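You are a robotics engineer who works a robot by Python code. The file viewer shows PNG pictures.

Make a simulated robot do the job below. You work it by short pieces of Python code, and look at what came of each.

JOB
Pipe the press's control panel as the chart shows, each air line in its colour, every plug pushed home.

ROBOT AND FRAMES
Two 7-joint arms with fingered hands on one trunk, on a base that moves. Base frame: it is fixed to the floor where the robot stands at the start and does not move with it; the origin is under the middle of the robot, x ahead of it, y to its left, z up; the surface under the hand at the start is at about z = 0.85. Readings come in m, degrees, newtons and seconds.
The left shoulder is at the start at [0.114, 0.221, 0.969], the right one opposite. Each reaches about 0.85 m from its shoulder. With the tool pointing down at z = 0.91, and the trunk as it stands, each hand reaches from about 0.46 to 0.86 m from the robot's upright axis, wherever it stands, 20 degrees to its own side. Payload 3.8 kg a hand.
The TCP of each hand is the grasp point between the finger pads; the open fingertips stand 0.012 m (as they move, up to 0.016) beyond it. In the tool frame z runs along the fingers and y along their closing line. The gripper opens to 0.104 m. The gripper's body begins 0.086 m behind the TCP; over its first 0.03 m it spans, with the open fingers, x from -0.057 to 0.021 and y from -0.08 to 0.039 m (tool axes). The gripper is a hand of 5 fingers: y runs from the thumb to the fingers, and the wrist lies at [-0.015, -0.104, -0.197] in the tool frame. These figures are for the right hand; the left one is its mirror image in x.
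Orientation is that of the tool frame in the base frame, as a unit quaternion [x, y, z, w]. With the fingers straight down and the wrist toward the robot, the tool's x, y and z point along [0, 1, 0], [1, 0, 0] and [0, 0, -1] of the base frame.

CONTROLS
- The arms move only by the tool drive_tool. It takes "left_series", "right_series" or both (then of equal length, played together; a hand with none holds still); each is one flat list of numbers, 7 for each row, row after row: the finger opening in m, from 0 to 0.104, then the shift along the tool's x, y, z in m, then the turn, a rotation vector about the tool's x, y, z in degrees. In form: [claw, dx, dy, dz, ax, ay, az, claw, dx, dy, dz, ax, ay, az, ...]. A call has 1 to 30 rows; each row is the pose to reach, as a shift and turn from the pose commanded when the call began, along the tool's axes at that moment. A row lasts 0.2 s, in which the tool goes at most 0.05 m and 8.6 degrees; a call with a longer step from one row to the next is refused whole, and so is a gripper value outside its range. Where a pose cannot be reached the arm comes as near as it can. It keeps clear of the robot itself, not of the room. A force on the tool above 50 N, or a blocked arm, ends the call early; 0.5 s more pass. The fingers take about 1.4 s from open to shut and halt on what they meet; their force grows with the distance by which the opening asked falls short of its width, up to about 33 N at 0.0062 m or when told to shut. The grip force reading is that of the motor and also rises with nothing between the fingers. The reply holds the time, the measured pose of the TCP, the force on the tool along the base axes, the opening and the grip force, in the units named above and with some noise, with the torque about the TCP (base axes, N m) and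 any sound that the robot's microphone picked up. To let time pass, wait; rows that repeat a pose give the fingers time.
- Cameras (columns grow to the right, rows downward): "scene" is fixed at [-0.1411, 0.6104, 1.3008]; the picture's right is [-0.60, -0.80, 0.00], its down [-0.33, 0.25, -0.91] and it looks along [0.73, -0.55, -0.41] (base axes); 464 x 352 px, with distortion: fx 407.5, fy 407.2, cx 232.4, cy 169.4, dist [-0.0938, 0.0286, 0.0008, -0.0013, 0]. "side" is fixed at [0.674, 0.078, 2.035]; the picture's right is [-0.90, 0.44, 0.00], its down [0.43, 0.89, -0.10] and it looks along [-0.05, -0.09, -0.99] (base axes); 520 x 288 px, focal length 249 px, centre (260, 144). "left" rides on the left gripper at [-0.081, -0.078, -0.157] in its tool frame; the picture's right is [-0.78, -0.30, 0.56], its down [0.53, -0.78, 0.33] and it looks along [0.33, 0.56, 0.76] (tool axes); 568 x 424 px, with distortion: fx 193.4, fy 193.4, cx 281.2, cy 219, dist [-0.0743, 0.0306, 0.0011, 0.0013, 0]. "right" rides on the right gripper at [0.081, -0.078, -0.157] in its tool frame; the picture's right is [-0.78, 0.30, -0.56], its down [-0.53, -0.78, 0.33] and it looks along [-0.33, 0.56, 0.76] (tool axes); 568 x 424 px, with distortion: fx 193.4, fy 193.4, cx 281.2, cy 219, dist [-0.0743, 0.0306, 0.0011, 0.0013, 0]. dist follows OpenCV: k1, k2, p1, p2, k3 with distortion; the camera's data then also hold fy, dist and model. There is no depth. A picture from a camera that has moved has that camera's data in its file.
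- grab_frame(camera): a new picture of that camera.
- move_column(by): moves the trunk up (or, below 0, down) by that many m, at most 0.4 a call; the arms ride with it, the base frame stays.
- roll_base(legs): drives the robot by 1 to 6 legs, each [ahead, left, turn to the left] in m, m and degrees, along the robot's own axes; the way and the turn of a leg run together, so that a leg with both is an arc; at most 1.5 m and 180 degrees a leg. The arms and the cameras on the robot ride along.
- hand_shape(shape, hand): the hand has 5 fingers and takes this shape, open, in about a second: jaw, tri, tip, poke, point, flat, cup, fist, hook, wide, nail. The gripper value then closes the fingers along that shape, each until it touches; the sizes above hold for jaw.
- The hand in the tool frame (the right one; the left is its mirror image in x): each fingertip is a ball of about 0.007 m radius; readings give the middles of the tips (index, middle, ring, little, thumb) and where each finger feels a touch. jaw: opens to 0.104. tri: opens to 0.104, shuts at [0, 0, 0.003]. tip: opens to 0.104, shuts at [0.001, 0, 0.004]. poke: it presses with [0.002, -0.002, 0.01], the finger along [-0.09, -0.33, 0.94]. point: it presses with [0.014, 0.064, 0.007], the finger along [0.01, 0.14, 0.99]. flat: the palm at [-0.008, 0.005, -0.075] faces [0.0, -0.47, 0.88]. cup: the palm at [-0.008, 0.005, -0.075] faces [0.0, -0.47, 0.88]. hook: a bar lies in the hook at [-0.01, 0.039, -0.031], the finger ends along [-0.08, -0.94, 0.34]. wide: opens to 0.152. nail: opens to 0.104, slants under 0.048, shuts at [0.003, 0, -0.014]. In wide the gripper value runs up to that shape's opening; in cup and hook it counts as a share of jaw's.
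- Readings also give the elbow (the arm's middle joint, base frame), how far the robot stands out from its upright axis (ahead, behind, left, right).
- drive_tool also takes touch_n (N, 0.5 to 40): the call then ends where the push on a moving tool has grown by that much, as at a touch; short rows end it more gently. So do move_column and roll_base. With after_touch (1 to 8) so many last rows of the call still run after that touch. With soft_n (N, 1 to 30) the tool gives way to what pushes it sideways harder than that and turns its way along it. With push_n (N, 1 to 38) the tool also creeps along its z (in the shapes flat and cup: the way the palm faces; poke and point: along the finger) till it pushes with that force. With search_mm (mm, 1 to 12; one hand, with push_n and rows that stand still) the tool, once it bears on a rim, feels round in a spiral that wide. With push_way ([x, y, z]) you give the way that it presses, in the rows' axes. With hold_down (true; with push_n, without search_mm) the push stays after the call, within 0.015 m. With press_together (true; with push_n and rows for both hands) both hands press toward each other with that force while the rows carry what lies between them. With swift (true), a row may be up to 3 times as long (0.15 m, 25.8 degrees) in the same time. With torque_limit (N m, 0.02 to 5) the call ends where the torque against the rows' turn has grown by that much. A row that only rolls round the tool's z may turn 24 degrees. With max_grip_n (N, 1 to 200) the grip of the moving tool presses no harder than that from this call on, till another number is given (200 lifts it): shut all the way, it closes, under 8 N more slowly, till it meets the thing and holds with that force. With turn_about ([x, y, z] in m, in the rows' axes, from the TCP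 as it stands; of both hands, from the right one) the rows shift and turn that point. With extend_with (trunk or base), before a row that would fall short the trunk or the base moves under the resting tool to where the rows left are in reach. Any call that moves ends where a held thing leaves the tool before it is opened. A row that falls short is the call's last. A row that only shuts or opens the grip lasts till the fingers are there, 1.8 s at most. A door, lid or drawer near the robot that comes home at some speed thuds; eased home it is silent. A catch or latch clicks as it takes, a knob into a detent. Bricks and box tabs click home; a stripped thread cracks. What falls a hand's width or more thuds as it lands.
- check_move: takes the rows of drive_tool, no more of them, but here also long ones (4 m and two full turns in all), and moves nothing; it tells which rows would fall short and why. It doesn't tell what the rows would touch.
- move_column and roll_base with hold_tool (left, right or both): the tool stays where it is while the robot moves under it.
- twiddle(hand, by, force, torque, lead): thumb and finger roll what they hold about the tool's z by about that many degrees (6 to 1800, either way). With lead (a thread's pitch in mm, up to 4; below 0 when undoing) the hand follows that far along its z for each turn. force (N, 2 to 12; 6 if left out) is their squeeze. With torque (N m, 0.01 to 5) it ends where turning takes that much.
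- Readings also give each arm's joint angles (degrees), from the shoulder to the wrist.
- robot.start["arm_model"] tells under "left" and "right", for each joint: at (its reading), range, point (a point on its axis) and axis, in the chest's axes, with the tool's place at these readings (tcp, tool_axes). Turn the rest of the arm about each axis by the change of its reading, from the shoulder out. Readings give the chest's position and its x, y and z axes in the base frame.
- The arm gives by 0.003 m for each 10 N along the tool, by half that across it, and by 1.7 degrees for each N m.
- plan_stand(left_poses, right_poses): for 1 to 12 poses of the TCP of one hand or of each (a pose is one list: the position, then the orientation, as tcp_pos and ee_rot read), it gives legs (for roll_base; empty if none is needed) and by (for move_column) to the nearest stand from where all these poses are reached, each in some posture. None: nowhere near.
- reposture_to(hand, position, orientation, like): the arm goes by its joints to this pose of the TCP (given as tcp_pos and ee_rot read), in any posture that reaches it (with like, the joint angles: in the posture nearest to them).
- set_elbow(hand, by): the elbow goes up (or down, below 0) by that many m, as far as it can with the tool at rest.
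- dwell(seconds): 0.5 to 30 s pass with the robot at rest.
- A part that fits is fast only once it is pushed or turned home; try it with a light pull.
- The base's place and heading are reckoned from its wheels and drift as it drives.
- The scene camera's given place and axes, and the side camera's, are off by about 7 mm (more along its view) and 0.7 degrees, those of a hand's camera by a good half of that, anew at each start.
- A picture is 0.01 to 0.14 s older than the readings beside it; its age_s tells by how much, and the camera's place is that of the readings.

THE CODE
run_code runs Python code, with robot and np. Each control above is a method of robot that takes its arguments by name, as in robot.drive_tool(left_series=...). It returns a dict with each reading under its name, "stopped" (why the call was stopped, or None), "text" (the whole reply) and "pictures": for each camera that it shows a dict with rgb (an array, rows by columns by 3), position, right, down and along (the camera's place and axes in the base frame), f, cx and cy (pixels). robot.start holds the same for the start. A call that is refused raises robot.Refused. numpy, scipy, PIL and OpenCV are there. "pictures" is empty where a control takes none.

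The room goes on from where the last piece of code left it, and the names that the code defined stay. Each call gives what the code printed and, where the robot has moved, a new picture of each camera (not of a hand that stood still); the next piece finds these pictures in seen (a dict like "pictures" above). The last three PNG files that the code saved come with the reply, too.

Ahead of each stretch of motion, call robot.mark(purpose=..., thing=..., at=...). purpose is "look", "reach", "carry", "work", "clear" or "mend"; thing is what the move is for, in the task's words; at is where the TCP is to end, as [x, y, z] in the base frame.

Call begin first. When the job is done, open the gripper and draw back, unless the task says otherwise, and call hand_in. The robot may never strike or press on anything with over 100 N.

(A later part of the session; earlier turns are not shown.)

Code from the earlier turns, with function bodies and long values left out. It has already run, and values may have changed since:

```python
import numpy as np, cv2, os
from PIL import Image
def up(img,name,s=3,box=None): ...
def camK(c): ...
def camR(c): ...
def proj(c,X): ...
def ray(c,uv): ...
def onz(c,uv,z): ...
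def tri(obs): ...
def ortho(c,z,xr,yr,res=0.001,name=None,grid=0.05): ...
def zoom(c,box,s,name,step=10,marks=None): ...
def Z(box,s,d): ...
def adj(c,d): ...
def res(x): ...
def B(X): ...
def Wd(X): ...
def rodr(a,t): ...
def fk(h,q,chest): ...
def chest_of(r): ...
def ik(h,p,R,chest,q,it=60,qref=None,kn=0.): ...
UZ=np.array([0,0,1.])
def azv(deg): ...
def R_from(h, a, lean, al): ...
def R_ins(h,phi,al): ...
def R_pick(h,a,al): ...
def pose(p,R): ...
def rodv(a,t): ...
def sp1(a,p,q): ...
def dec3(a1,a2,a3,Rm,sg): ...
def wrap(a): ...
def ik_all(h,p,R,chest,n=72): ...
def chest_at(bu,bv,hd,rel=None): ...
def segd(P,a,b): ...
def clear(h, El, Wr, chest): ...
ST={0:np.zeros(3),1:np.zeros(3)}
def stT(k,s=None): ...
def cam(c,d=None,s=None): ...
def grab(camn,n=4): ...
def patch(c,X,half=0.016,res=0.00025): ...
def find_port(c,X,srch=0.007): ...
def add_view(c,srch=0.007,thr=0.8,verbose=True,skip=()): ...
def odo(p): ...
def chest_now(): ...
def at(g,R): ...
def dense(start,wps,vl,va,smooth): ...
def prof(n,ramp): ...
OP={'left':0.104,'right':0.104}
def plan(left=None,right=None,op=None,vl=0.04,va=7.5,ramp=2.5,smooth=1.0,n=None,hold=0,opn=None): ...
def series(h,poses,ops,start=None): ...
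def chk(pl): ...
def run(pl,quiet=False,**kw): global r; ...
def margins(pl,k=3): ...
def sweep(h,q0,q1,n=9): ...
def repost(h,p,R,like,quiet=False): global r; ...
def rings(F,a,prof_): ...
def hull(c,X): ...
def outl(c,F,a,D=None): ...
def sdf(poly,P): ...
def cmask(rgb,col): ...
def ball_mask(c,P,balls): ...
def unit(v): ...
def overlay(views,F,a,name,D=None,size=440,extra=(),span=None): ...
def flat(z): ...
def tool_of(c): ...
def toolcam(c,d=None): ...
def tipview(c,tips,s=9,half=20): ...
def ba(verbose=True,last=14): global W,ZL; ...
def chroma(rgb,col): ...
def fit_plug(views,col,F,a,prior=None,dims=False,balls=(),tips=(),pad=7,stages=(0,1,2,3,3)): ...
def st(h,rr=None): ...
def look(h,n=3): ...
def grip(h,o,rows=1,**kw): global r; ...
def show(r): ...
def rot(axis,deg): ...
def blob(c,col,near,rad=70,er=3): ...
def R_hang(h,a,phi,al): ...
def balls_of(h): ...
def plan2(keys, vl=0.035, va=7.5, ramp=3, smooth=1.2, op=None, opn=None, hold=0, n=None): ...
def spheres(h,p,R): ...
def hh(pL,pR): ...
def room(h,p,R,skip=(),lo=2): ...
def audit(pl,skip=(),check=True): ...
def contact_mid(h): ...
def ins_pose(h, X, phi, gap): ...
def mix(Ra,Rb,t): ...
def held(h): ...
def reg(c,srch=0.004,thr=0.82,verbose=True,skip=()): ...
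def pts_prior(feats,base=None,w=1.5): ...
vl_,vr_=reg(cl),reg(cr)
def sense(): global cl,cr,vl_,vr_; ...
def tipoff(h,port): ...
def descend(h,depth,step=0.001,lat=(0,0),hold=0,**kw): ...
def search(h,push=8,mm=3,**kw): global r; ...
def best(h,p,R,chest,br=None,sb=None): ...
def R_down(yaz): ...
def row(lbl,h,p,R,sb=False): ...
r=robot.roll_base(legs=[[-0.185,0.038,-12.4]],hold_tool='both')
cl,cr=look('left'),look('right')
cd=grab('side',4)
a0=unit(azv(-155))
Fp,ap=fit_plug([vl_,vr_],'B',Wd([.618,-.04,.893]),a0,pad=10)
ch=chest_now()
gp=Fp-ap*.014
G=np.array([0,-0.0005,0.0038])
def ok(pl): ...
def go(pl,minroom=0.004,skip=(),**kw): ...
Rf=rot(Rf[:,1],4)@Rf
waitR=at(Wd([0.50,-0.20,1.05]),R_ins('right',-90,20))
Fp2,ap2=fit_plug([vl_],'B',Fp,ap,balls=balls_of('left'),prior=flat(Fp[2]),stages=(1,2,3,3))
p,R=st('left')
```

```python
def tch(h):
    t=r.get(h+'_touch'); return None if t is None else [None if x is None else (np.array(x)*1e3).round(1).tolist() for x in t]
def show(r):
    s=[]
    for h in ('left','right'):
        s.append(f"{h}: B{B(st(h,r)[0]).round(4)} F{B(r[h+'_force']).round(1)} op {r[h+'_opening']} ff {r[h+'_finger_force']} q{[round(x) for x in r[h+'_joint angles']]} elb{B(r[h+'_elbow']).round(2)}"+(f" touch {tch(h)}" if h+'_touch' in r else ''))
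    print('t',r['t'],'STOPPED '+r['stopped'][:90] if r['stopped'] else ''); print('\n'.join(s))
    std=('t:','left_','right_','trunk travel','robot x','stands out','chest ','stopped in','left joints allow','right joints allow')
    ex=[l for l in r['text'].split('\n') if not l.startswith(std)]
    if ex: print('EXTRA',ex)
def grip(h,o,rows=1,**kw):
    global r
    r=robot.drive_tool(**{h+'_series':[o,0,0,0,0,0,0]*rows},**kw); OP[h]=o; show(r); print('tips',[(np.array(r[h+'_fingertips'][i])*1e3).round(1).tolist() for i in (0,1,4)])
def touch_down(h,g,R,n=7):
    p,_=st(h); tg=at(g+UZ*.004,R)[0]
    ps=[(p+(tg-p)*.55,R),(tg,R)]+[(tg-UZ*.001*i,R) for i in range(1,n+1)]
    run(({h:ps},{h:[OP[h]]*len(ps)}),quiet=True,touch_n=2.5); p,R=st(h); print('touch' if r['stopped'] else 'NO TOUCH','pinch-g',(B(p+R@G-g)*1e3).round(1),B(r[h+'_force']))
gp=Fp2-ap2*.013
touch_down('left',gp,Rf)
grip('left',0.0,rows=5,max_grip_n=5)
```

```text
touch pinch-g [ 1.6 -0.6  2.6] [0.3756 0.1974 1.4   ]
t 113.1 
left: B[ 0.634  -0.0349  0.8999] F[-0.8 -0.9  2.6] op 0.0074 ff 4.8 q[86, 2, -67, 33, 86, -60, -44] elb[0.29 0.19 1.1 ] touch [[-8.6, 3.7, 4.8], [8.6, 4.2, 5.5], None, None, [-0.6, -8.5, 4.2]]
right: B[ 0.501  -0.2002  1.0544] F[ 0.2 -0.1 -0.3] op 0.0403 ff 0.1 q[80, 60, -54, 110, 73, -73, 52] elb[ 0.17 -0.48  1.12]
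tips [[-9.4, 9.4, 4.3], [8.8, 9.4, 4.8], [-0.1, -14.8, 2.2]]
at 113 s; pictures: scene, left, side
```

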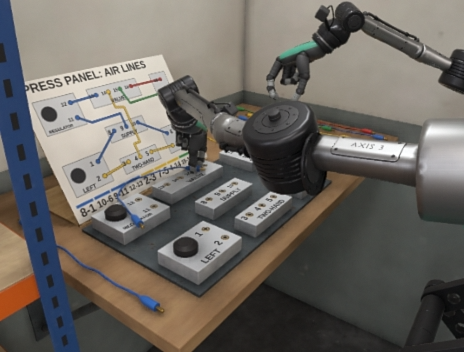

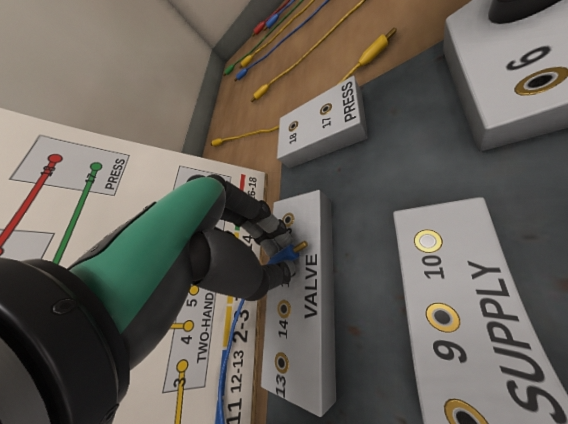

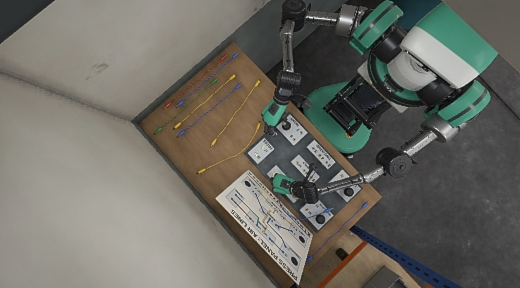

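```python
def R_top(yaz,roll):
    R=R_down(yaz); return rot(R[:,0],-roll)@R      # fingers swung forward, wrist lowered
Rt=R_top(-30,38); print(B(Rt[:,2]))
p,R=st('left')
robot.mark(purpose='carry',thing='blue air line (12-13)',at=odo(Wd([0.50,-0.10,1.36])))
pl=plan(left=[(p+UZ*.03,R),(Wd([0.60,0.02,1.03]),mix(R,Rt,.3)),(Wd([0.54,0.07,1.21]),mix(R,Rt,.7)),(Wd([0.50,-0.10,1.36]),Rt)],vl=0.035,ramp=6,smooth=1.2)
go(pl); r=robot.dwell(seconds=3); show(r)
```

```text
[ 0.5332 -0.3078 -0.788 ]
left room {'blocks': 16}
t 116.7 STOPPED stopped in row 16 (left hand): the held thing left the tool; the commanded pose is now the
left: B[0.536  0.0406 1.233 ] F[0.6 0.1 0.8] op 0.0002 ff 3.6 q[98, 41, -55, 98, 74, -63, 17] elb[0.24 0.37 1.17]
right: B[ 0.5016 -0.2005  1.054 ] F[ 0.7 -0.2 -0.7] op 0.0403 ff 0.0 q[80, 60, -54, 110, 73, -73, 52] elb[ 0.16 -0.48  1.12]
EXTRA ['heard: thud']
left miss [  36.   140.6 -127. ] 12.91
t 119.9 
left: B[0.5362 0.0378 1.232 ] F[-0.7  0.8  0.6] op 0.0002 ff 5.1 q[98, 41, -55, 98, 74, -63, 17] elb[0.24 0.37 1.17]
right: B[ 0.5018 -0.2023  1.0539] F[-0.1 -0.9  1.3] op 0.0403 ff 0.1 q[80, 60, -54, 110, 73, -73, 52] elb[ 0.16 -0.48  1.12]
at 120 s; pictures: scene, left, side
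```

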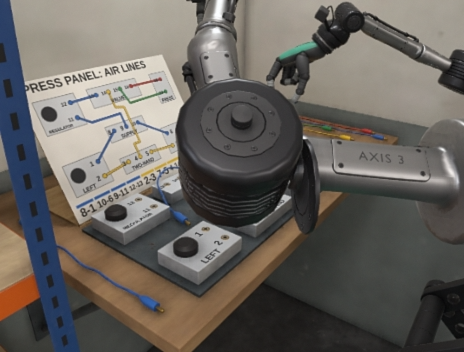

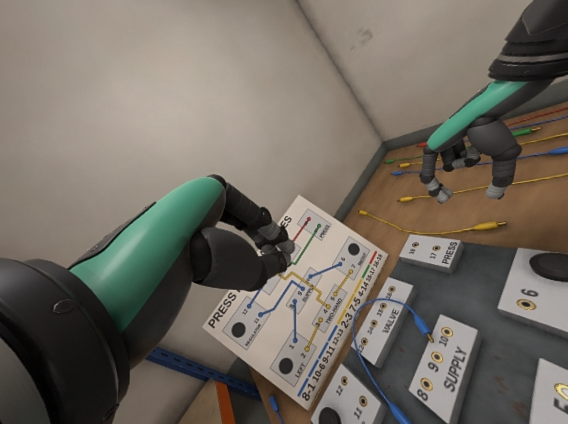

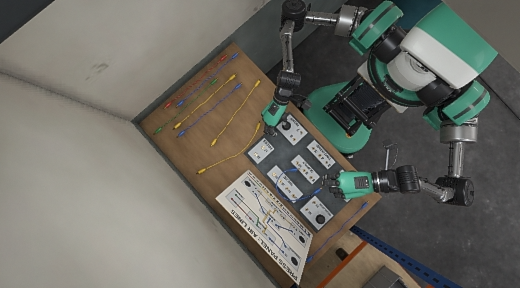

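```python
sense(); cs=grab('scene',4); cd=grab('side',4)
zoom(cl,(300,230,520,424),5,'a.png'); zoom(cr,(40,120,300,330),5,'b.png'); zoom(cd,(250,140,370,245),8,'c.png');
```

```text
left reg [6, 8, 9, 10, 11, 12] [1.4 0.  0.7] [-0.01 -0.11 -0.01] rms 0.06
right reg [1, 3, 4, 5, 6, 7, 8, 9, 10] [-0.1  0.1  0.5] [ 0.01 -0.04 -0.04] rms 0.05
at 120 s; pictures: a.png, b.png, c.png
```

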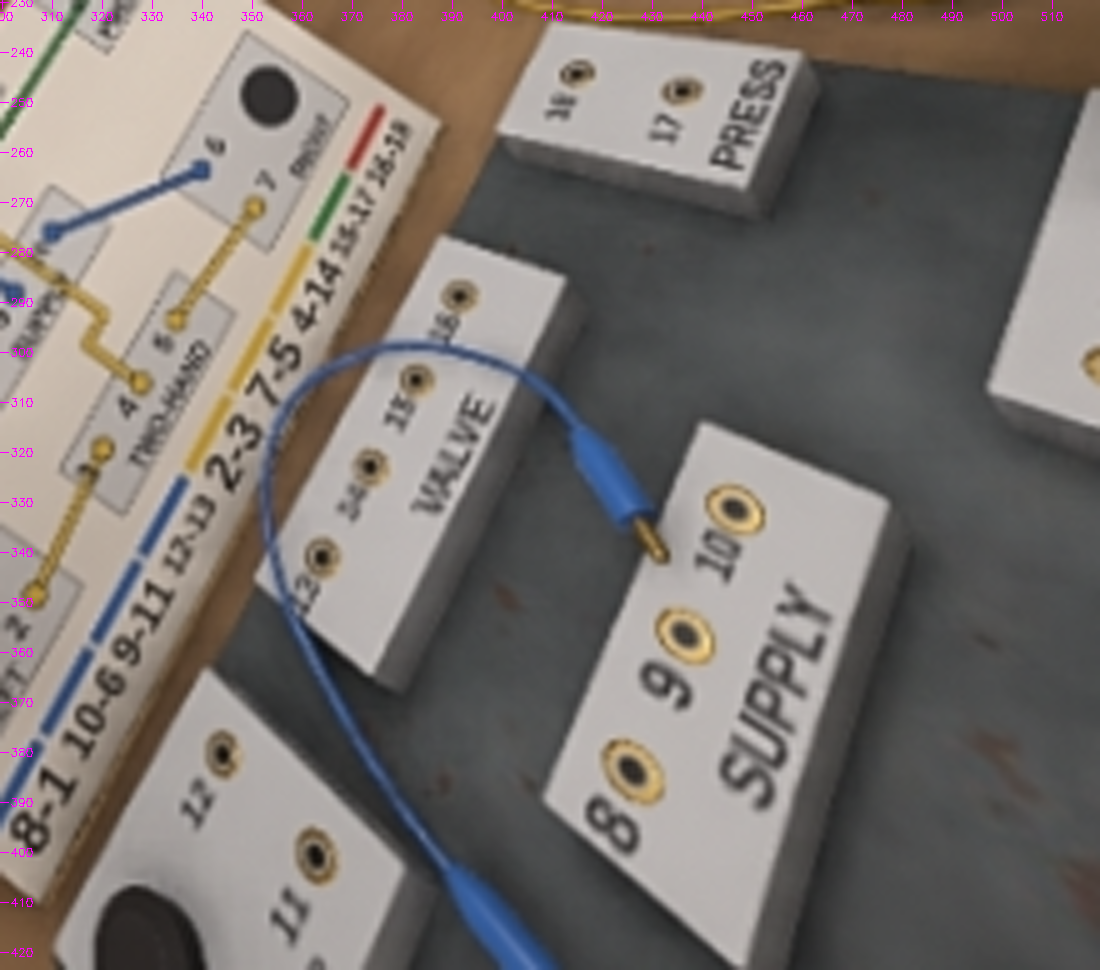

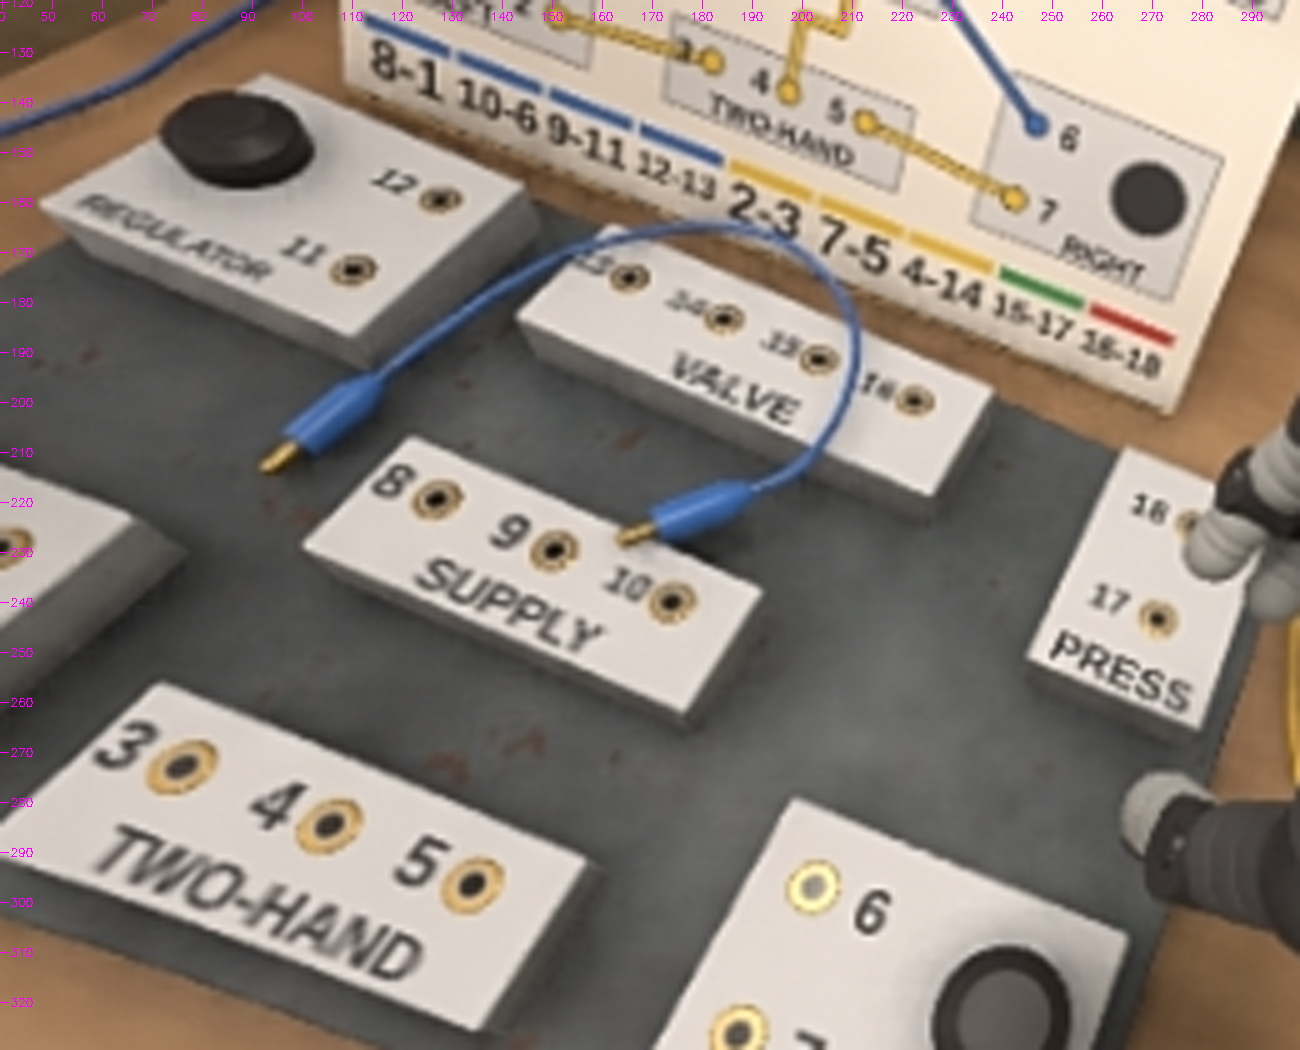

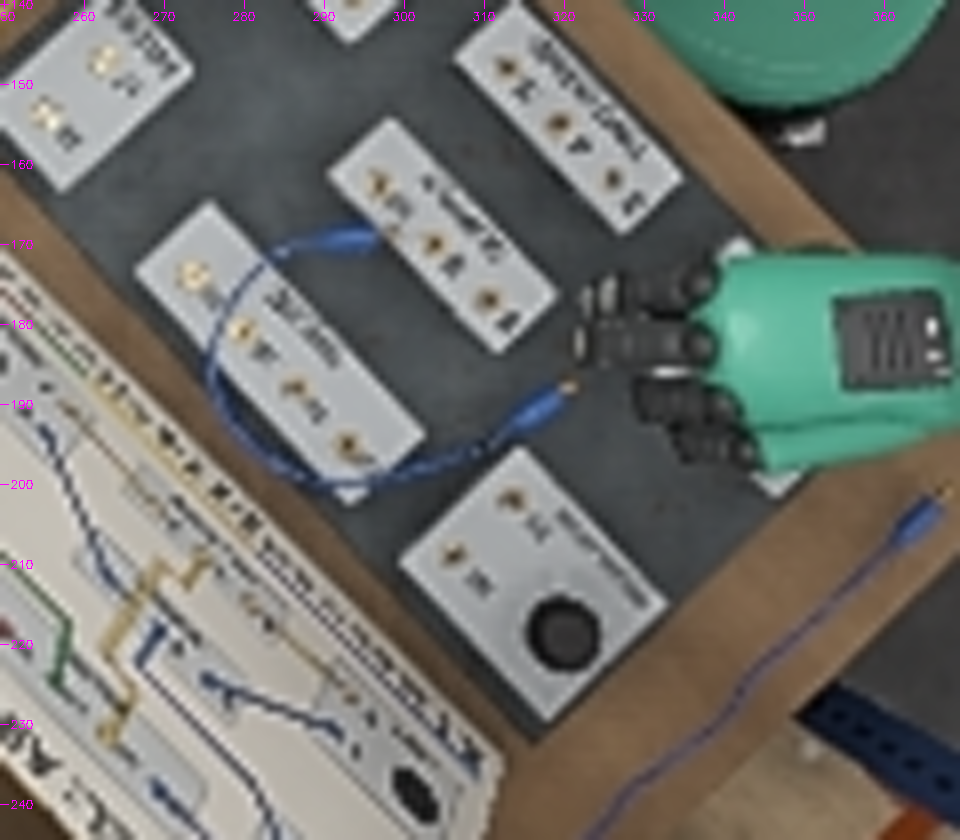

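```python
X,e=tri([(vl_,(422.3,325)),(vr_,(179.5,221))]); T,e2=tri([(vl_,(432,341.3)),(vr_,(163,227.5))]); print(B(X),B(T),e,e2)
a1=unit(T-X); F1,a1=fit_plug([vl_,vr_],'B',X+a1*.015,a1,stages=(1,2,3,3)); print(B(F1),B(a1))
im=overlay([vl_,vr_],F1,a1,None)
vd=cam(cd); X,e=tri([(vd,(316.7,190.5)),(vr_,(106,202))]); T,e2=tri([(vd,(321,187.3)),(vr_,(92,213.3))]); print(B(X),B(T))
a2=unit(T-X); F2,a2=fit_plug([vr_,vd,cam(cs)],'B',X+a2*.015,a2,stages=(0,1,2,3)); print(B(F2),B(a2))
Image.fromarray(np.hstack([im,overlay([vr_],F2,a2,None)])).save('a.png')
robot.mark(purpose='mend',thing='blue air line on the panel',at=odo(F1-a1*.013))
r=robot.hand_shape(shape='nail',hand='left'); OP['left']=.104; print(r['left_fingertips'])
```

```text
[ 0.5541 -0.0281  0.8912] [ 0.5321 -0.0105  0.8903] [array([-0.5821, -0.3175]), array([-0.2288,  0.4664])] [array([-0.1065, -0.0585]), array([-0.0387,  0.0782])]
[ 0.5437 -0.0189  0.8875] [-0.7779  0.6076 -0.1603]
[0.5408 0.118  0.8696] [0.5143 0.1227 0.865 ]
[0.5272 0.121  0.8658] [-0.9815  0.1578 -0.1086]
[[-0.0023, 0.0542, 0.0041], [0.0096, -0.0065, -0.0446], [0.0259, -0.0066, -0.059], [0.0368, -0.0071, -0.0647], [-0.0007, -0.0551, 0.0023]]
at 121 s; pictures: scene, left, side, a.png
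```

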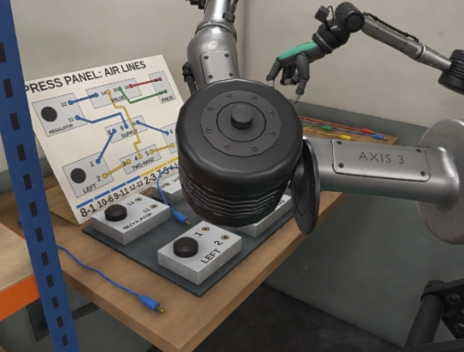

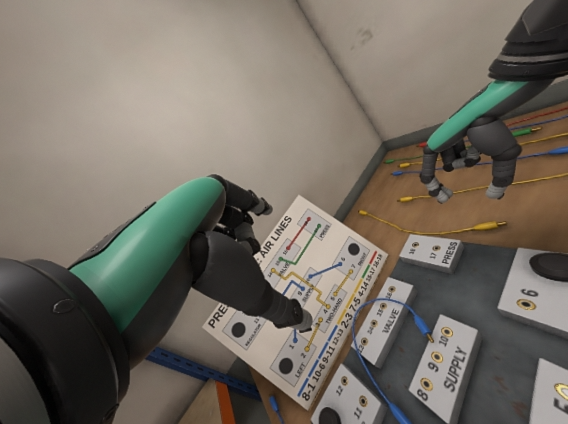

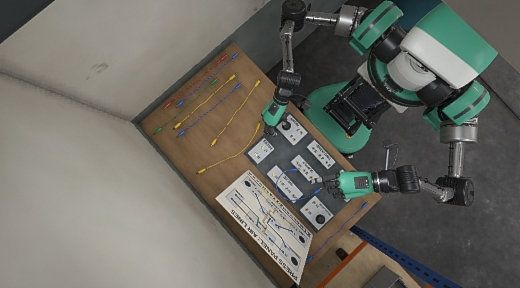

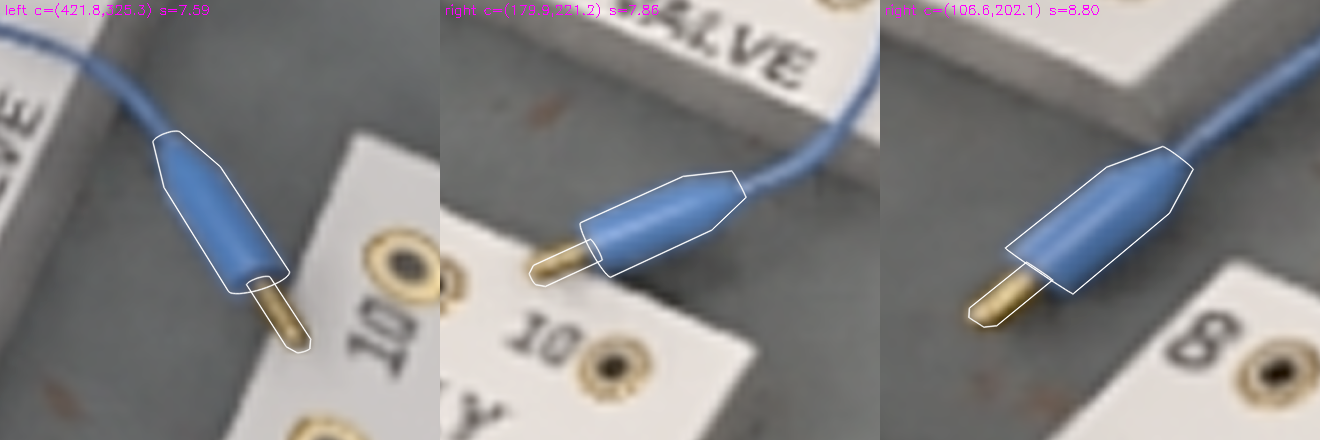

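```python
def R_along(a_,yaz):
    # tool x along the plug, closing line level and nearest to azimuth yaz, z as far down as that allows
    y=unit(np.cross(UZ,a_)); y*=np.sign(y@azv(yaz)); z=unit(-UZ-a_*(-UZ@a_)); return np.c_[np.cross(y,z),y,z]
a1h=unit(a1*[1,1,.4]); Rf=R_along(a1h,50); gp=F1-a1*.016
GN=np.array([-0.002,0,-0.008])
p,R=st('left'); tg=gp+UZ*.03-Rf@GN
go(plan(left=[(tg+UZ*.08,mix(R,Rf,.85)),(tg,Rf)],op={'left':0.026},opn=6),max_grip_n=5)
print(r['left_fingertips']); sense()
zoom(cl,(220,190,340,310),8,'a.png'); u=proj(vr_,st('left')[0])[0]; zoom(cr,(u[0]-55,u[1]-55,u[0]+55,u[1]+55),9,'b.png');
```

```text
left room {'blocks': 27}
hands 35
t 124.8 
left: B[ 0.5529 -0.0258  0.9123] F[ 0.3  0.1 -0.1] op 0.0255 ff 0.0 q[84, 1, -76, 65, 35, -105, 107] elb[0.29 0.18 1.09]
right: B[ 0.5007 -0.2023  1.0532] F[ 0.8  0.2 -0.6] op 0.0403 ff 0.1 q[80, 60, -54, 110, 73, -73, 52] elb[ 0.16 -0.48  1.11]
left miss [-2.1  2.   0.3] 0.11
[[-0.0035, 0.02, -0.0142], [0.0088, -0.0042, -0.0465], [0.0252, -0.0066, -0.0552], [0.0359, -0.0079, -0.0618], [-0.0019, -0.0211, -0.0153]]
left reg [3, 4, 5, 13, 14, 16] [ 1. -1.  2.] [ 0.01 -0.01 -0.12] rms 0.08
right reg [3, 4, 5, 6, 7] [-0.2  0.1  0.5] [ 0.01 -0.04 -0.04] rms 0.06
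at 125 s; pictures: scene, left, side, a.png, b.png
```

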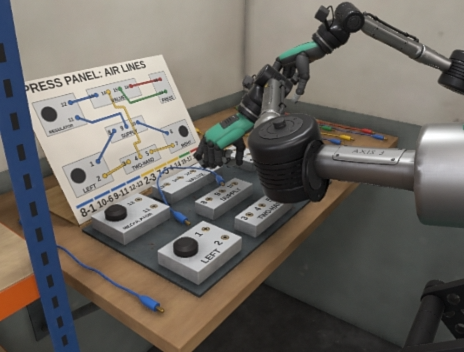

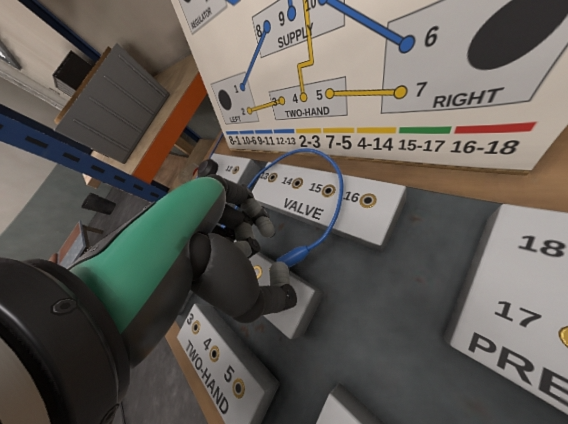

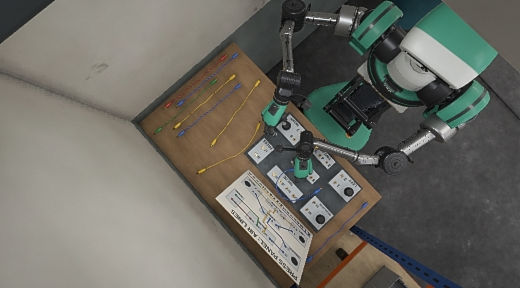

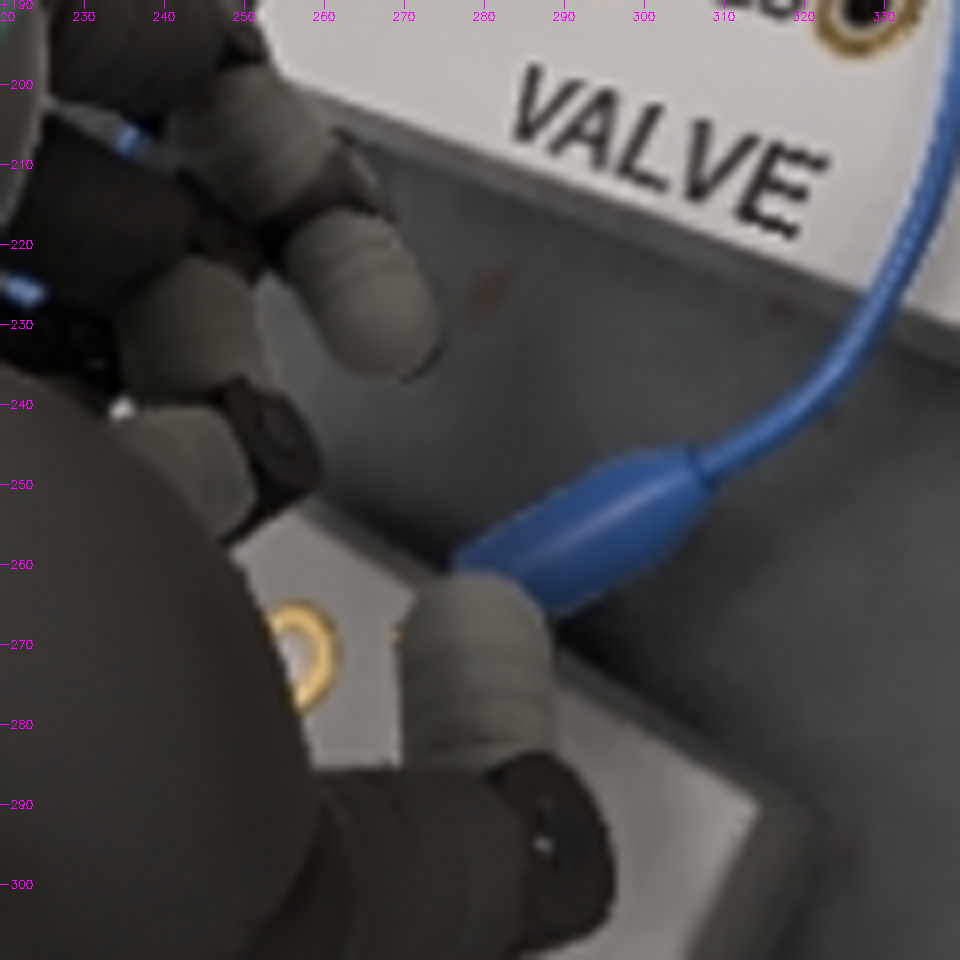

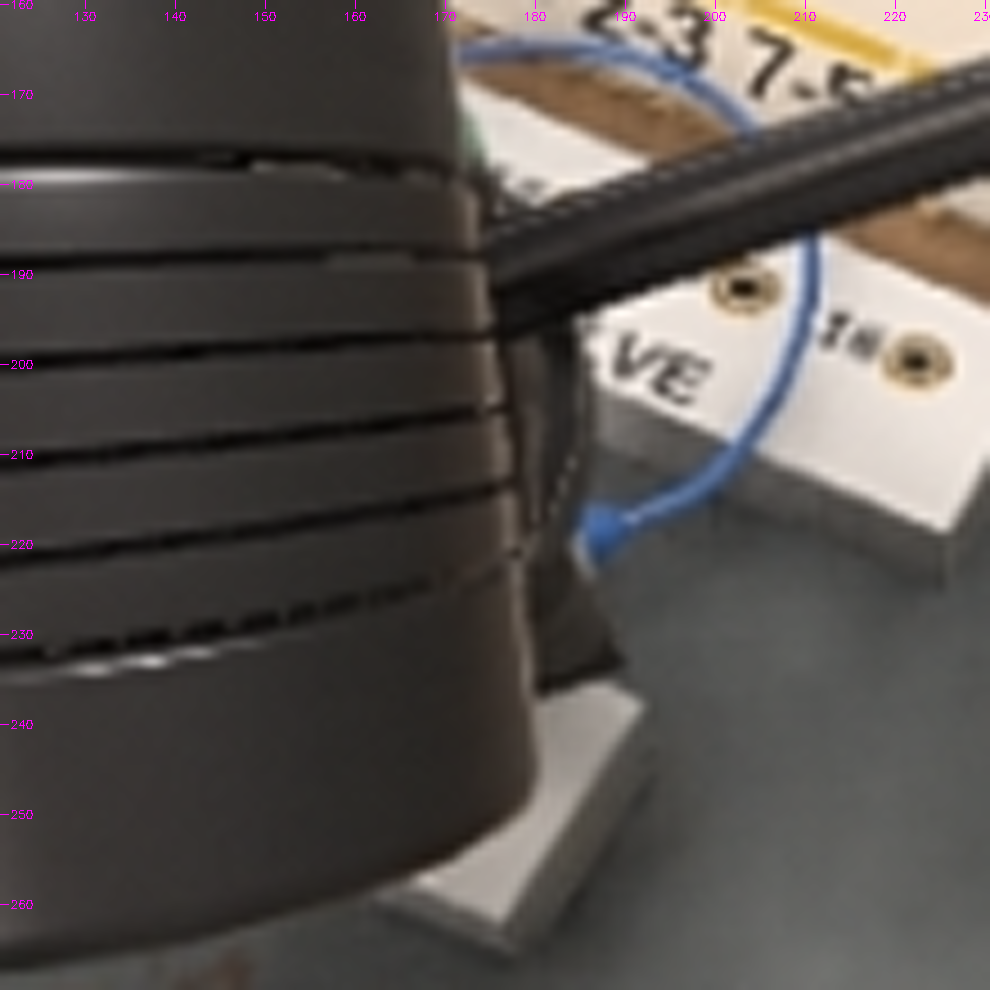

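```python
Fq,aq=fit_plug([vl_],'B',F1,a1,balls=balls_of('left'),prior=lambda F_,a_:np.r_[(F_[2]-F1[2])/.0005,(a_-a1)/.03],stages=(1,2,3)); print(B(Fq),B(aq))
gp=Fq-aq*.015; GN=np.array([-0.0027,-0.0005,-0.0142])
p,R=st('left'); tg=gp-Rf@GN; n=8
ps=[(p+(tg+UZ*.006-p)*t,Rf) for t in (.3,.7,1)]+[(tg+UZ*.001*i,Rf) for i in range(5,-1,-1)]+[(tg,Rf)]
run(({'left':ps},{'left':[0.024]*len(ps)}),quiet=True,touch_n=2.5); p,R=st('left'); print(r['stopped'],R.T@(gp-p),B(r['left_force']))
sense(); p,R=st('left'); Fq,aq=fit_plug([vl_],'B',Fq,aq,balls=balls_of('left'),prior=lambda F_,a_:np.r_[(F_[2]-F1[2])/.0005,(a_-a1)/.03],stages=(1,2,3)); print(R.T@(Fq-aq*.015-p))
overlay([vl_],Fq,aq,'a.png',span=40,size=700,extra=[p+R@GN]);
```

```text
[ 0.5443 -0.0193  0.8875] [-0.7684  0.6221 -0.1502]
stopped in row 9 (left hand): the force on the tool changed by as much as was asked; the commanded pose now lies on the row's line, as far along as the tool got [-0.0017 -0.0007 -0.0123] [-0.5496  0.5899  1.4   ]
left reg [4, 5, 12, 13, 14, 16] [ 0.3 -0.5  0. ] [-0.    0.01 -0.07] rms 0.09
right reg [3, 4, 5, 6, 7] [-0.2  0.1  0.5] [ 0.01 -0.04 -0.04] rms 0.06
[-0.0009 -0.0009 -0.0121]
at 128 s; pictures: scene, left, side, a.png
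```

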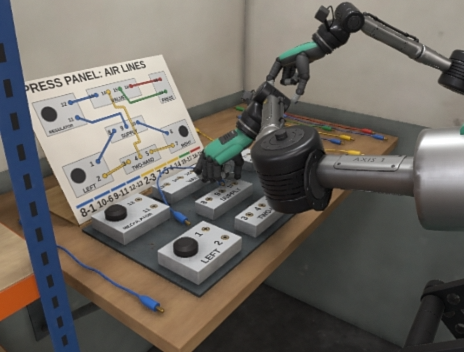

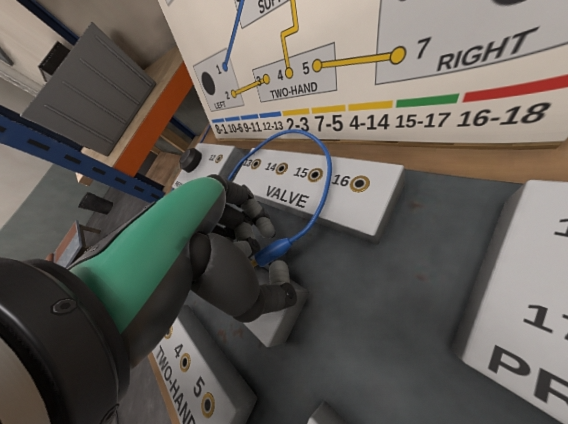

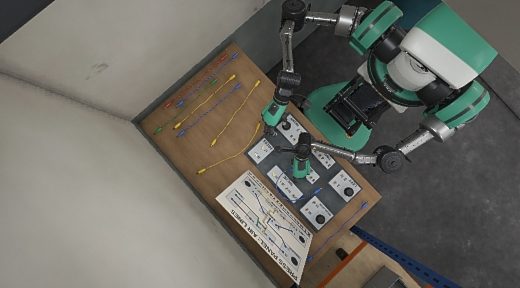

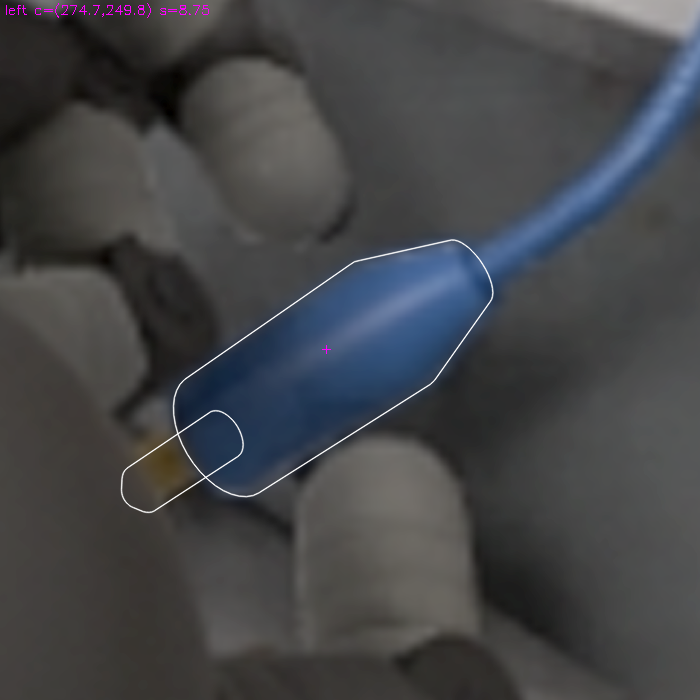

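```python
r=robot.drive_tool(left_series=[0.018,-0.001,0.001,0,0,0,0, 0.018,-0.0015,0.001,0.001,0,0,0, 0.018,-0.0015,0.001,0.002,0,0,0, 0.018,-0.0015,0.001,0.003,0,0,0, 0.018,-0.0015,0.001,0.0035,0,0,0]); OP['left']=.018; show(r)
sense(); p,R=st('left'); Fq,aq=fit_plug([vl_],'B',Fq,aq,balls=balls_of('left')[:2],prior=lambda F_,a_:np.r_[(F_[2]-F1[2])/.0005,(a_-a1)/.03],stages=(1,2,3)); d=R.T@(Fq-aq*.015-p); print(d,r['left_fingertips'])
im=overlay([vl_],Fq,aq,None,span=40,size=600,extra=[p+R@GN])
if d[2]<-.0132: grip('left',0.0,rows=4,max_grip_n=5)
Image.fromarray(np.hstack([im,overlay([cam(look('left'))],Fq,aq,None,span=40,size=600)])).save('a.png')
```

```text
t 129.0 
left: B[ 0.5582 -0.0264  0.8766] F[0.9 0.5 3.3] op 0.0178 ff 0.0 q[81, 0, -78, 62, 33, -101, 107] elb[0.28 0.18 1.07] touch [None, None, None, None, [0.8, -30.6, -11.0]]
right: B[ 0.5006 -0.2021  1.0534] F[ 0.2 -0.6  0.6] op 0.0403 ff 0.2 q[80, 60, -54, 110, 73, -73, 52] elb[ 0.16 -0.48  1.11]
left reg [4, 5, 13, 14, 16] [ 0. -1.  1.] [ 0.01 -0.01 -0.17] rms 0.06
right reg [3, 4, 5, 6, 7, 11] [-0.1  0.1  0.4] [-0.01 -0.03 -0.03] rms 0.07
[-0.0001 -0.0019 -0.0146] [[-0.0032, 0.0158, -0.0127], [0.0095, -0.0046, -0.0482], [0.0252, -0.0066, -0.0552], [0.0359, -0.0079, -0.0618], [-0.002, -0.0161, -0.0166]]
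t 130.5 
left: B[ 0.5576 -0.0285  0.8734] F[0.5 0.4 1.6] op 0.0103 ff 2.6 q[81, 0, -78, 62, 33, -101, 107] elb[0.28 0.17 1.07] touch [[-3.0, 5.7, -14.7], None, None, None, [-0.6, -12.9, -14.2]]
right: B[ 0.5007 -0.202   1.0532] F[ 0.2  0.4 -0.1] op 0.0403 ff 0.0 q[80, 60, -54, 110, 73, -73, 52] elb[ 0.16 -0.48  1.11]
tips [[-2.4, 12.2, -14.2], [9.7, -4.4, -53.9], [-3.0, -13.6, -15.0]]
at 131 s; pictures: scene, left, side, a.png
```

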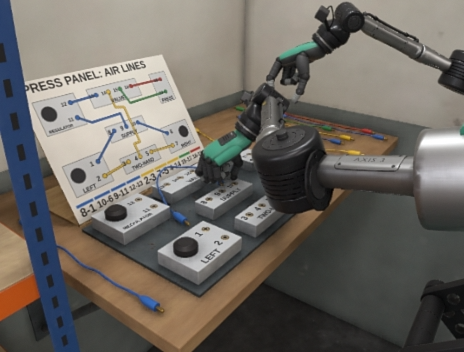

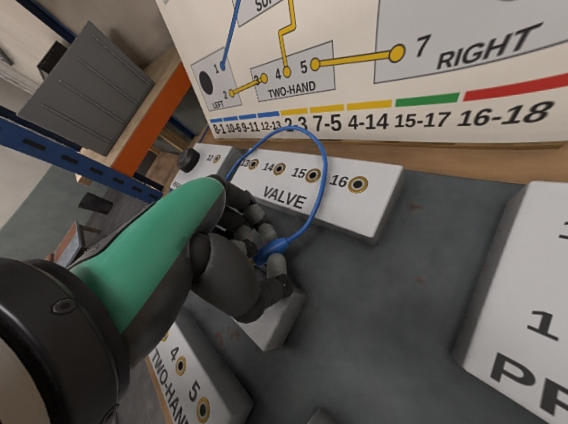

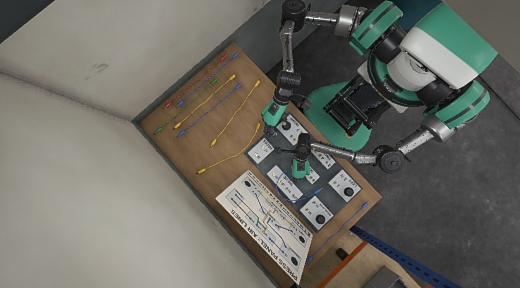

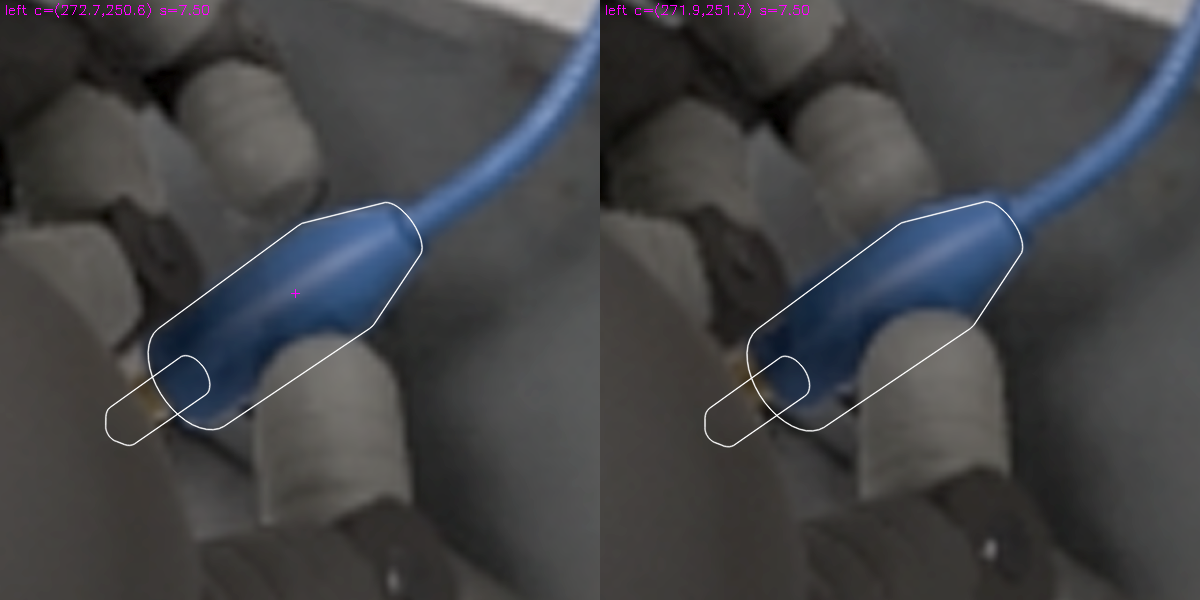

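```python
robot.mark(purpose='carry',thing='blue air line (12-13)',at=odo(Wd([0.50,-0.10,1.36])))
p,R=st('left'); run(plan(left=[(p+UZ*.03,R)],vl=0.008,ramp=1.5))
for i in range(2):
    r=robot.dwell(seconds=1); print(r['t'],r['left_opening'],r['left_finger_force'],tch('left'),r['left_fingertips'][0],r['left_fingertips'][4])
zoom(look('left'),(235,210,315,290),8,'a.png');
```

```text
t 132.0 
left: B[ 0.5576 -0.0279  0.9052] F[ 0.2  0.6 -0.2] op 0.0102 ff 2.9 q[83, 1, -76, 63, 33, -104, 106] elb[0.28 0.18 1.08] touch [[-3.1, 5.5, -14.1], None, None, None, [-2.5, -8.8, -14.4]]
right: B[ 0.5008 -0.202   1.0531] F[ 0.3 -0.2  1.2] op 0.0403 ff 0.1 q[80, 60, -54, 110, 73, -73, 52] elb[ 0.16 -0.48  1.11]
left miss [-0.9 -1.1  1.2] 0.0
133.0 0.0102 3.4 [[-2.9, 6.2, -14.0], None, None, None, [-1.9, -8.4, -13.6]] [-0.0024, 0.0122, -0.0142] [-0.003, -0.0136, -0.015]
134.0 0.0102 2.7 [[-2.8, 6.1, -12.9], None, None, None, [-2.4, -7.7, -13.7]] [-0.0024, 0.0122, -0.0142] [-0.003, -0.0136, -0.015]
at 134 s; pictures: scene, left, side, a.png
```

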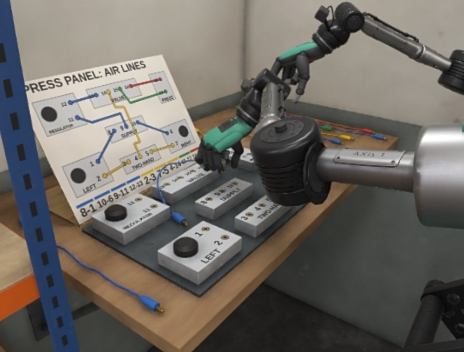

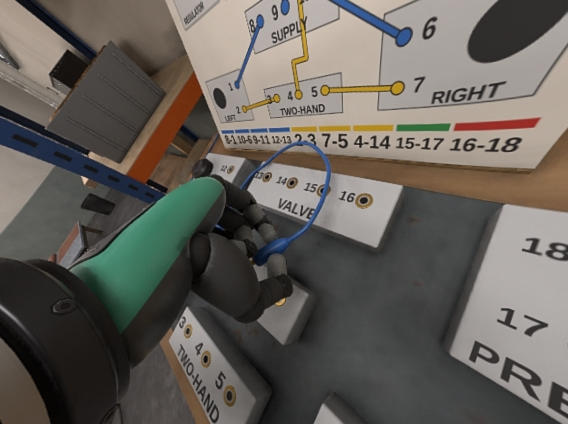

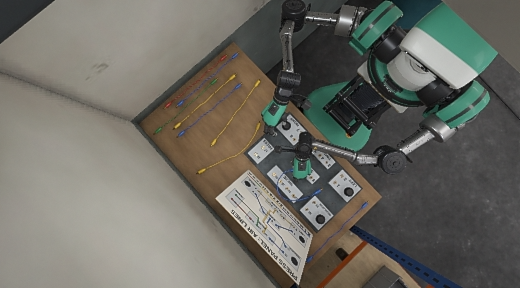

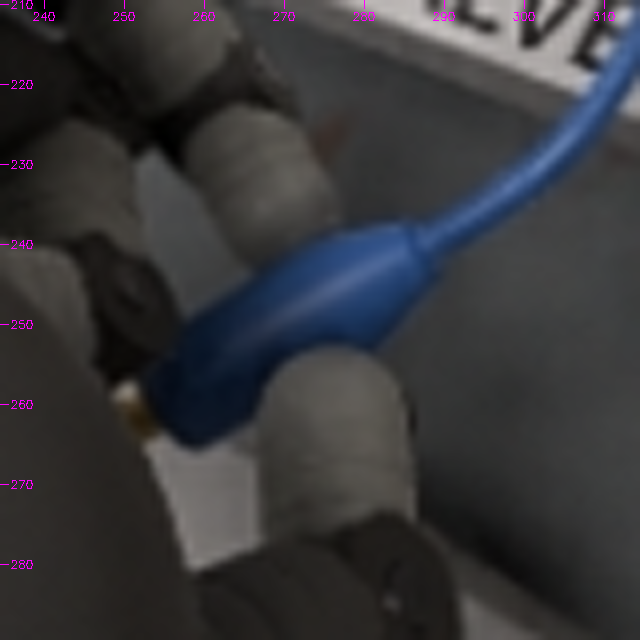

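```python
p,R=st('left'); Rt=R_top(10,28); Rt=rot(Rt[:,1],20)@Rt; print(B(Rt.T))
pl=plan(left=[(Wd([0.55,0.02,1.03]),mix(R,Rt,.3)),(Wd([0.53,0.10,1.19]),mix(R,Rt,.7)),(Wd([0.52,0.04,1.34]),Rt)],vl=0.03,ramp=6,smooth=1.5)
go(pl); r=robot.dwell(seconds=3); show(r)
```

```text
[[-0.3213  0.8975  0.302 ]
 [ 0.8695  0.1533  0.4695]
 [ 0.3751  0.4134 -0.8297]]
left room {'blocks': 19}
hands 37
t 138.6 
left: B[0.5195 0.0407 1.3397] F[-0.   0.5 -0.6] op 0.0088 ff 3.0 q[136, 12, -85, 74, 53, -104, 54] elb[0.23 0.23 1.33] touch [[-1.0, 5.9, -11.2], None, None, None, [-1.0, -7.6, -7.8]]
right: B[ 0.5008 -0.2023  1.053 ] F[-0.3  0.8  0.7] op 0.0403 ff 0.0 q[80, 60, -54, 110, 73, -73, 52] elb[ 0.17 -0.48  1.11]
left miss [-0.5  0.7 -0.3] 0.15
t 141.8 
left: B[0.5195 0.0413 1.3395] F[-0.7 -0.3  0.5] op 0.008 ff 3.2 q[136, 12, -85, 75, 53, -104, 54] elb[0.23 0.23 1.33] touch [[-0.7, 6.2, -9.5], None, None, None, [-1.6, -8.4, -9.0]]
right: B[ 0.5007 -0.202   1.0531] F[-0.8 -0.6 -1. ] op 0.0403 ff 0.0 q[80, 60, -54, 110, 73, -73, 52] elb[ 0.17 -0.48  1.11]
at 142 s; pictures: scene, left, side
```

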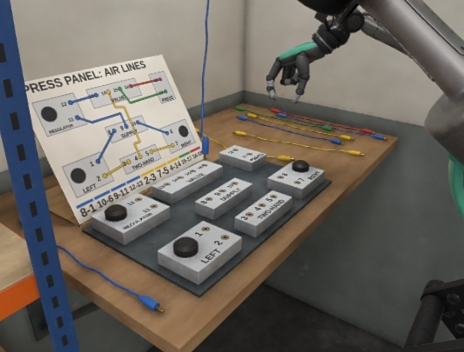

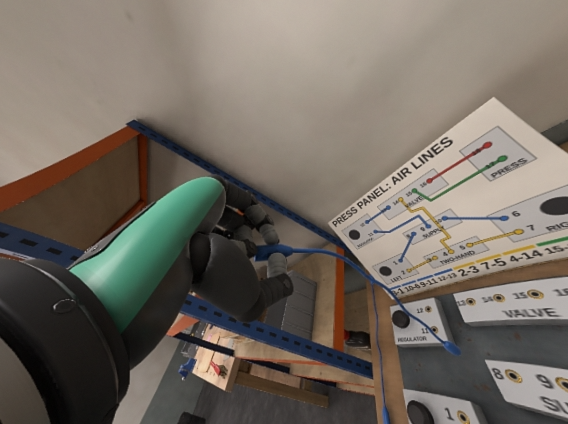

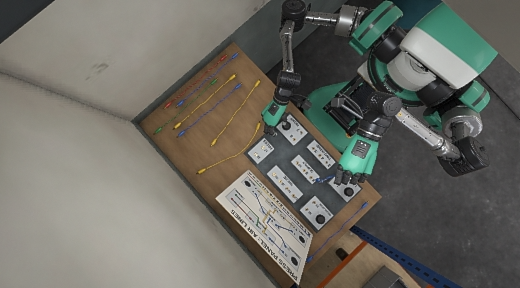

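```python
def find_hang(col,guess,rad=45):
    global cs,vs_
    sense(); cs=grab('scene',4); vs_=cam(cs); ob=[]
    for v,rd in ((vl_,rad*.6),(vr_,rad),(vs_,rad*.5)):
        u=proj(v,guess)[0]; H_,W__=v['rgb'].shape[:2]
        if -10<u[0]<W__+10 and -10<u[1]<H_+10:
            b,d=blob(v,col,u,rd); print(v['name'],u.round(),b.round(1),round(float(d),1)); ob.append((v,b))
    return ob
p,R=st('left'); ob=find_hang('B',Wd([.535,0.0,1.02]))
X,e=tri(ob); print(B(X),e)
vs=[o[0] for o in ob]; F,ah=fit_plug(vs,'B',X-UZ*.014,-UZ); print(B(F),B(ah)); overlay(vs,F,ah,'a.png');
```

```text
left reg [8, 13, 14, 15] [-0.1 -1.4  0.5] [-0.01  0.01 -0.05] rms 0.06
right reg [1, 3, 4, 5, 6, 7, 8, 9, 10] [-0.2  0.   0.5] [ 0.01 -0.04 -0.04] rms 0.05
left [504. 336.] [478.1 339.8] 2.5
right [130. 173.] [117.1 169. ] 5.1
scene [219. 129.] [207.6 139.7] 2.6
[0.5385 0.0309 1.0049] [array([-0.4611, -2.9678]), array([-2.7852,  1.009 ]), array([0.3498, 0.2394])]
[0.5428 0.0354 0.99  ] [ 0.118   0.1638 -0.9794]
at 148 s; pictures: a.png
```

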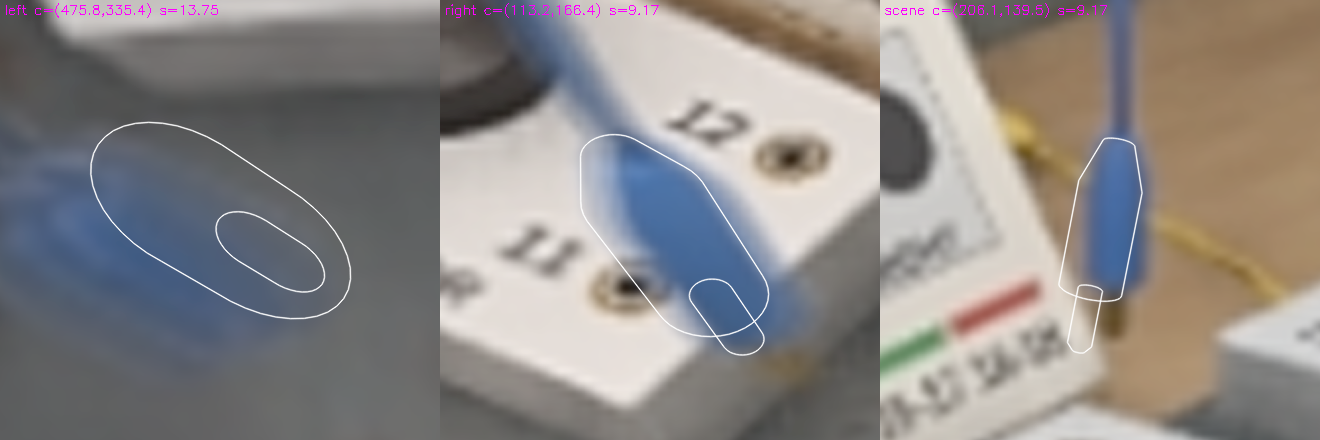

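```python
def settle(h,col,guess,rad=45,maxn=14):
    global r
    last=None
    for i in range(maxn):
        c=grab(h,1); b=blob(c,col,proj(cam(c),guess)[0] if last is None else last,rad)[0]
        if last is not None and np.linalg.norm(b-last)<.4: break
        last=b; r=robot.dwell(seconds=0.5)
    print('settled after',i,b.round(1),'t',r['t'])
settle('right','B',X,25)
ob=find_hang('B',X,25); X,e=tri(ob); print(B(X),np.round(e,1).ravel())
vs=[o[0] for o in ob]; F,ah=fit_plug(vs,'B',X-UZ*.014,-UZ); print(B(F),B(ah)); overlay(vs,F,ah,'a.png'); show(r)
```

```text
settled after 2 [125.5 171.2] t 148.6
left reg [8, 13, 14, 15] [-0.1 -1.4  0.6] [-0.02  0.   -0.05] rms 0.07
right reg [1, 3, 4, 5, 6, 7, 8, 9, 10] [-0.2  0.   0.5] [ 0.01 -0.04 -0.04] rms 0.05
left [478. 337.] [484.3 332. ] 5.0
right [114. 170.] [125.6 171.2] 5.2
scene [208. 140.] [208.4 138.3] 2.5
[0.5448 0.0212 1.0035] [ 0.3 -0.  -0.2 -0.5  0.2  0.2]
[0.5467 0.0222 0.9881] [ 0.0973  0.0086 -0.9952]
t 148.6 
left: B[0.5188 0.0406 1.3405] F[-0.6 -0.2  0.2] op 0.008 ff 2.8 q[136, 12, -85, 75, 53, -104, 54] elb[0.23 0.23 1.33] touch [[-1.6, 5.9, -9.4], None, None, None, [-1.9, -8.0, -9.1]]
right: B[ 0.5007 -0.2021  1.0532] F[-0.   0.9  0. ] op 0.0403 ff 0.1 q[80, 60, -54, 110, 73, -73, 52] elb[ 0.17 -0.48  1.11]
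at 149 s; pictures: scene, side, a.png
```

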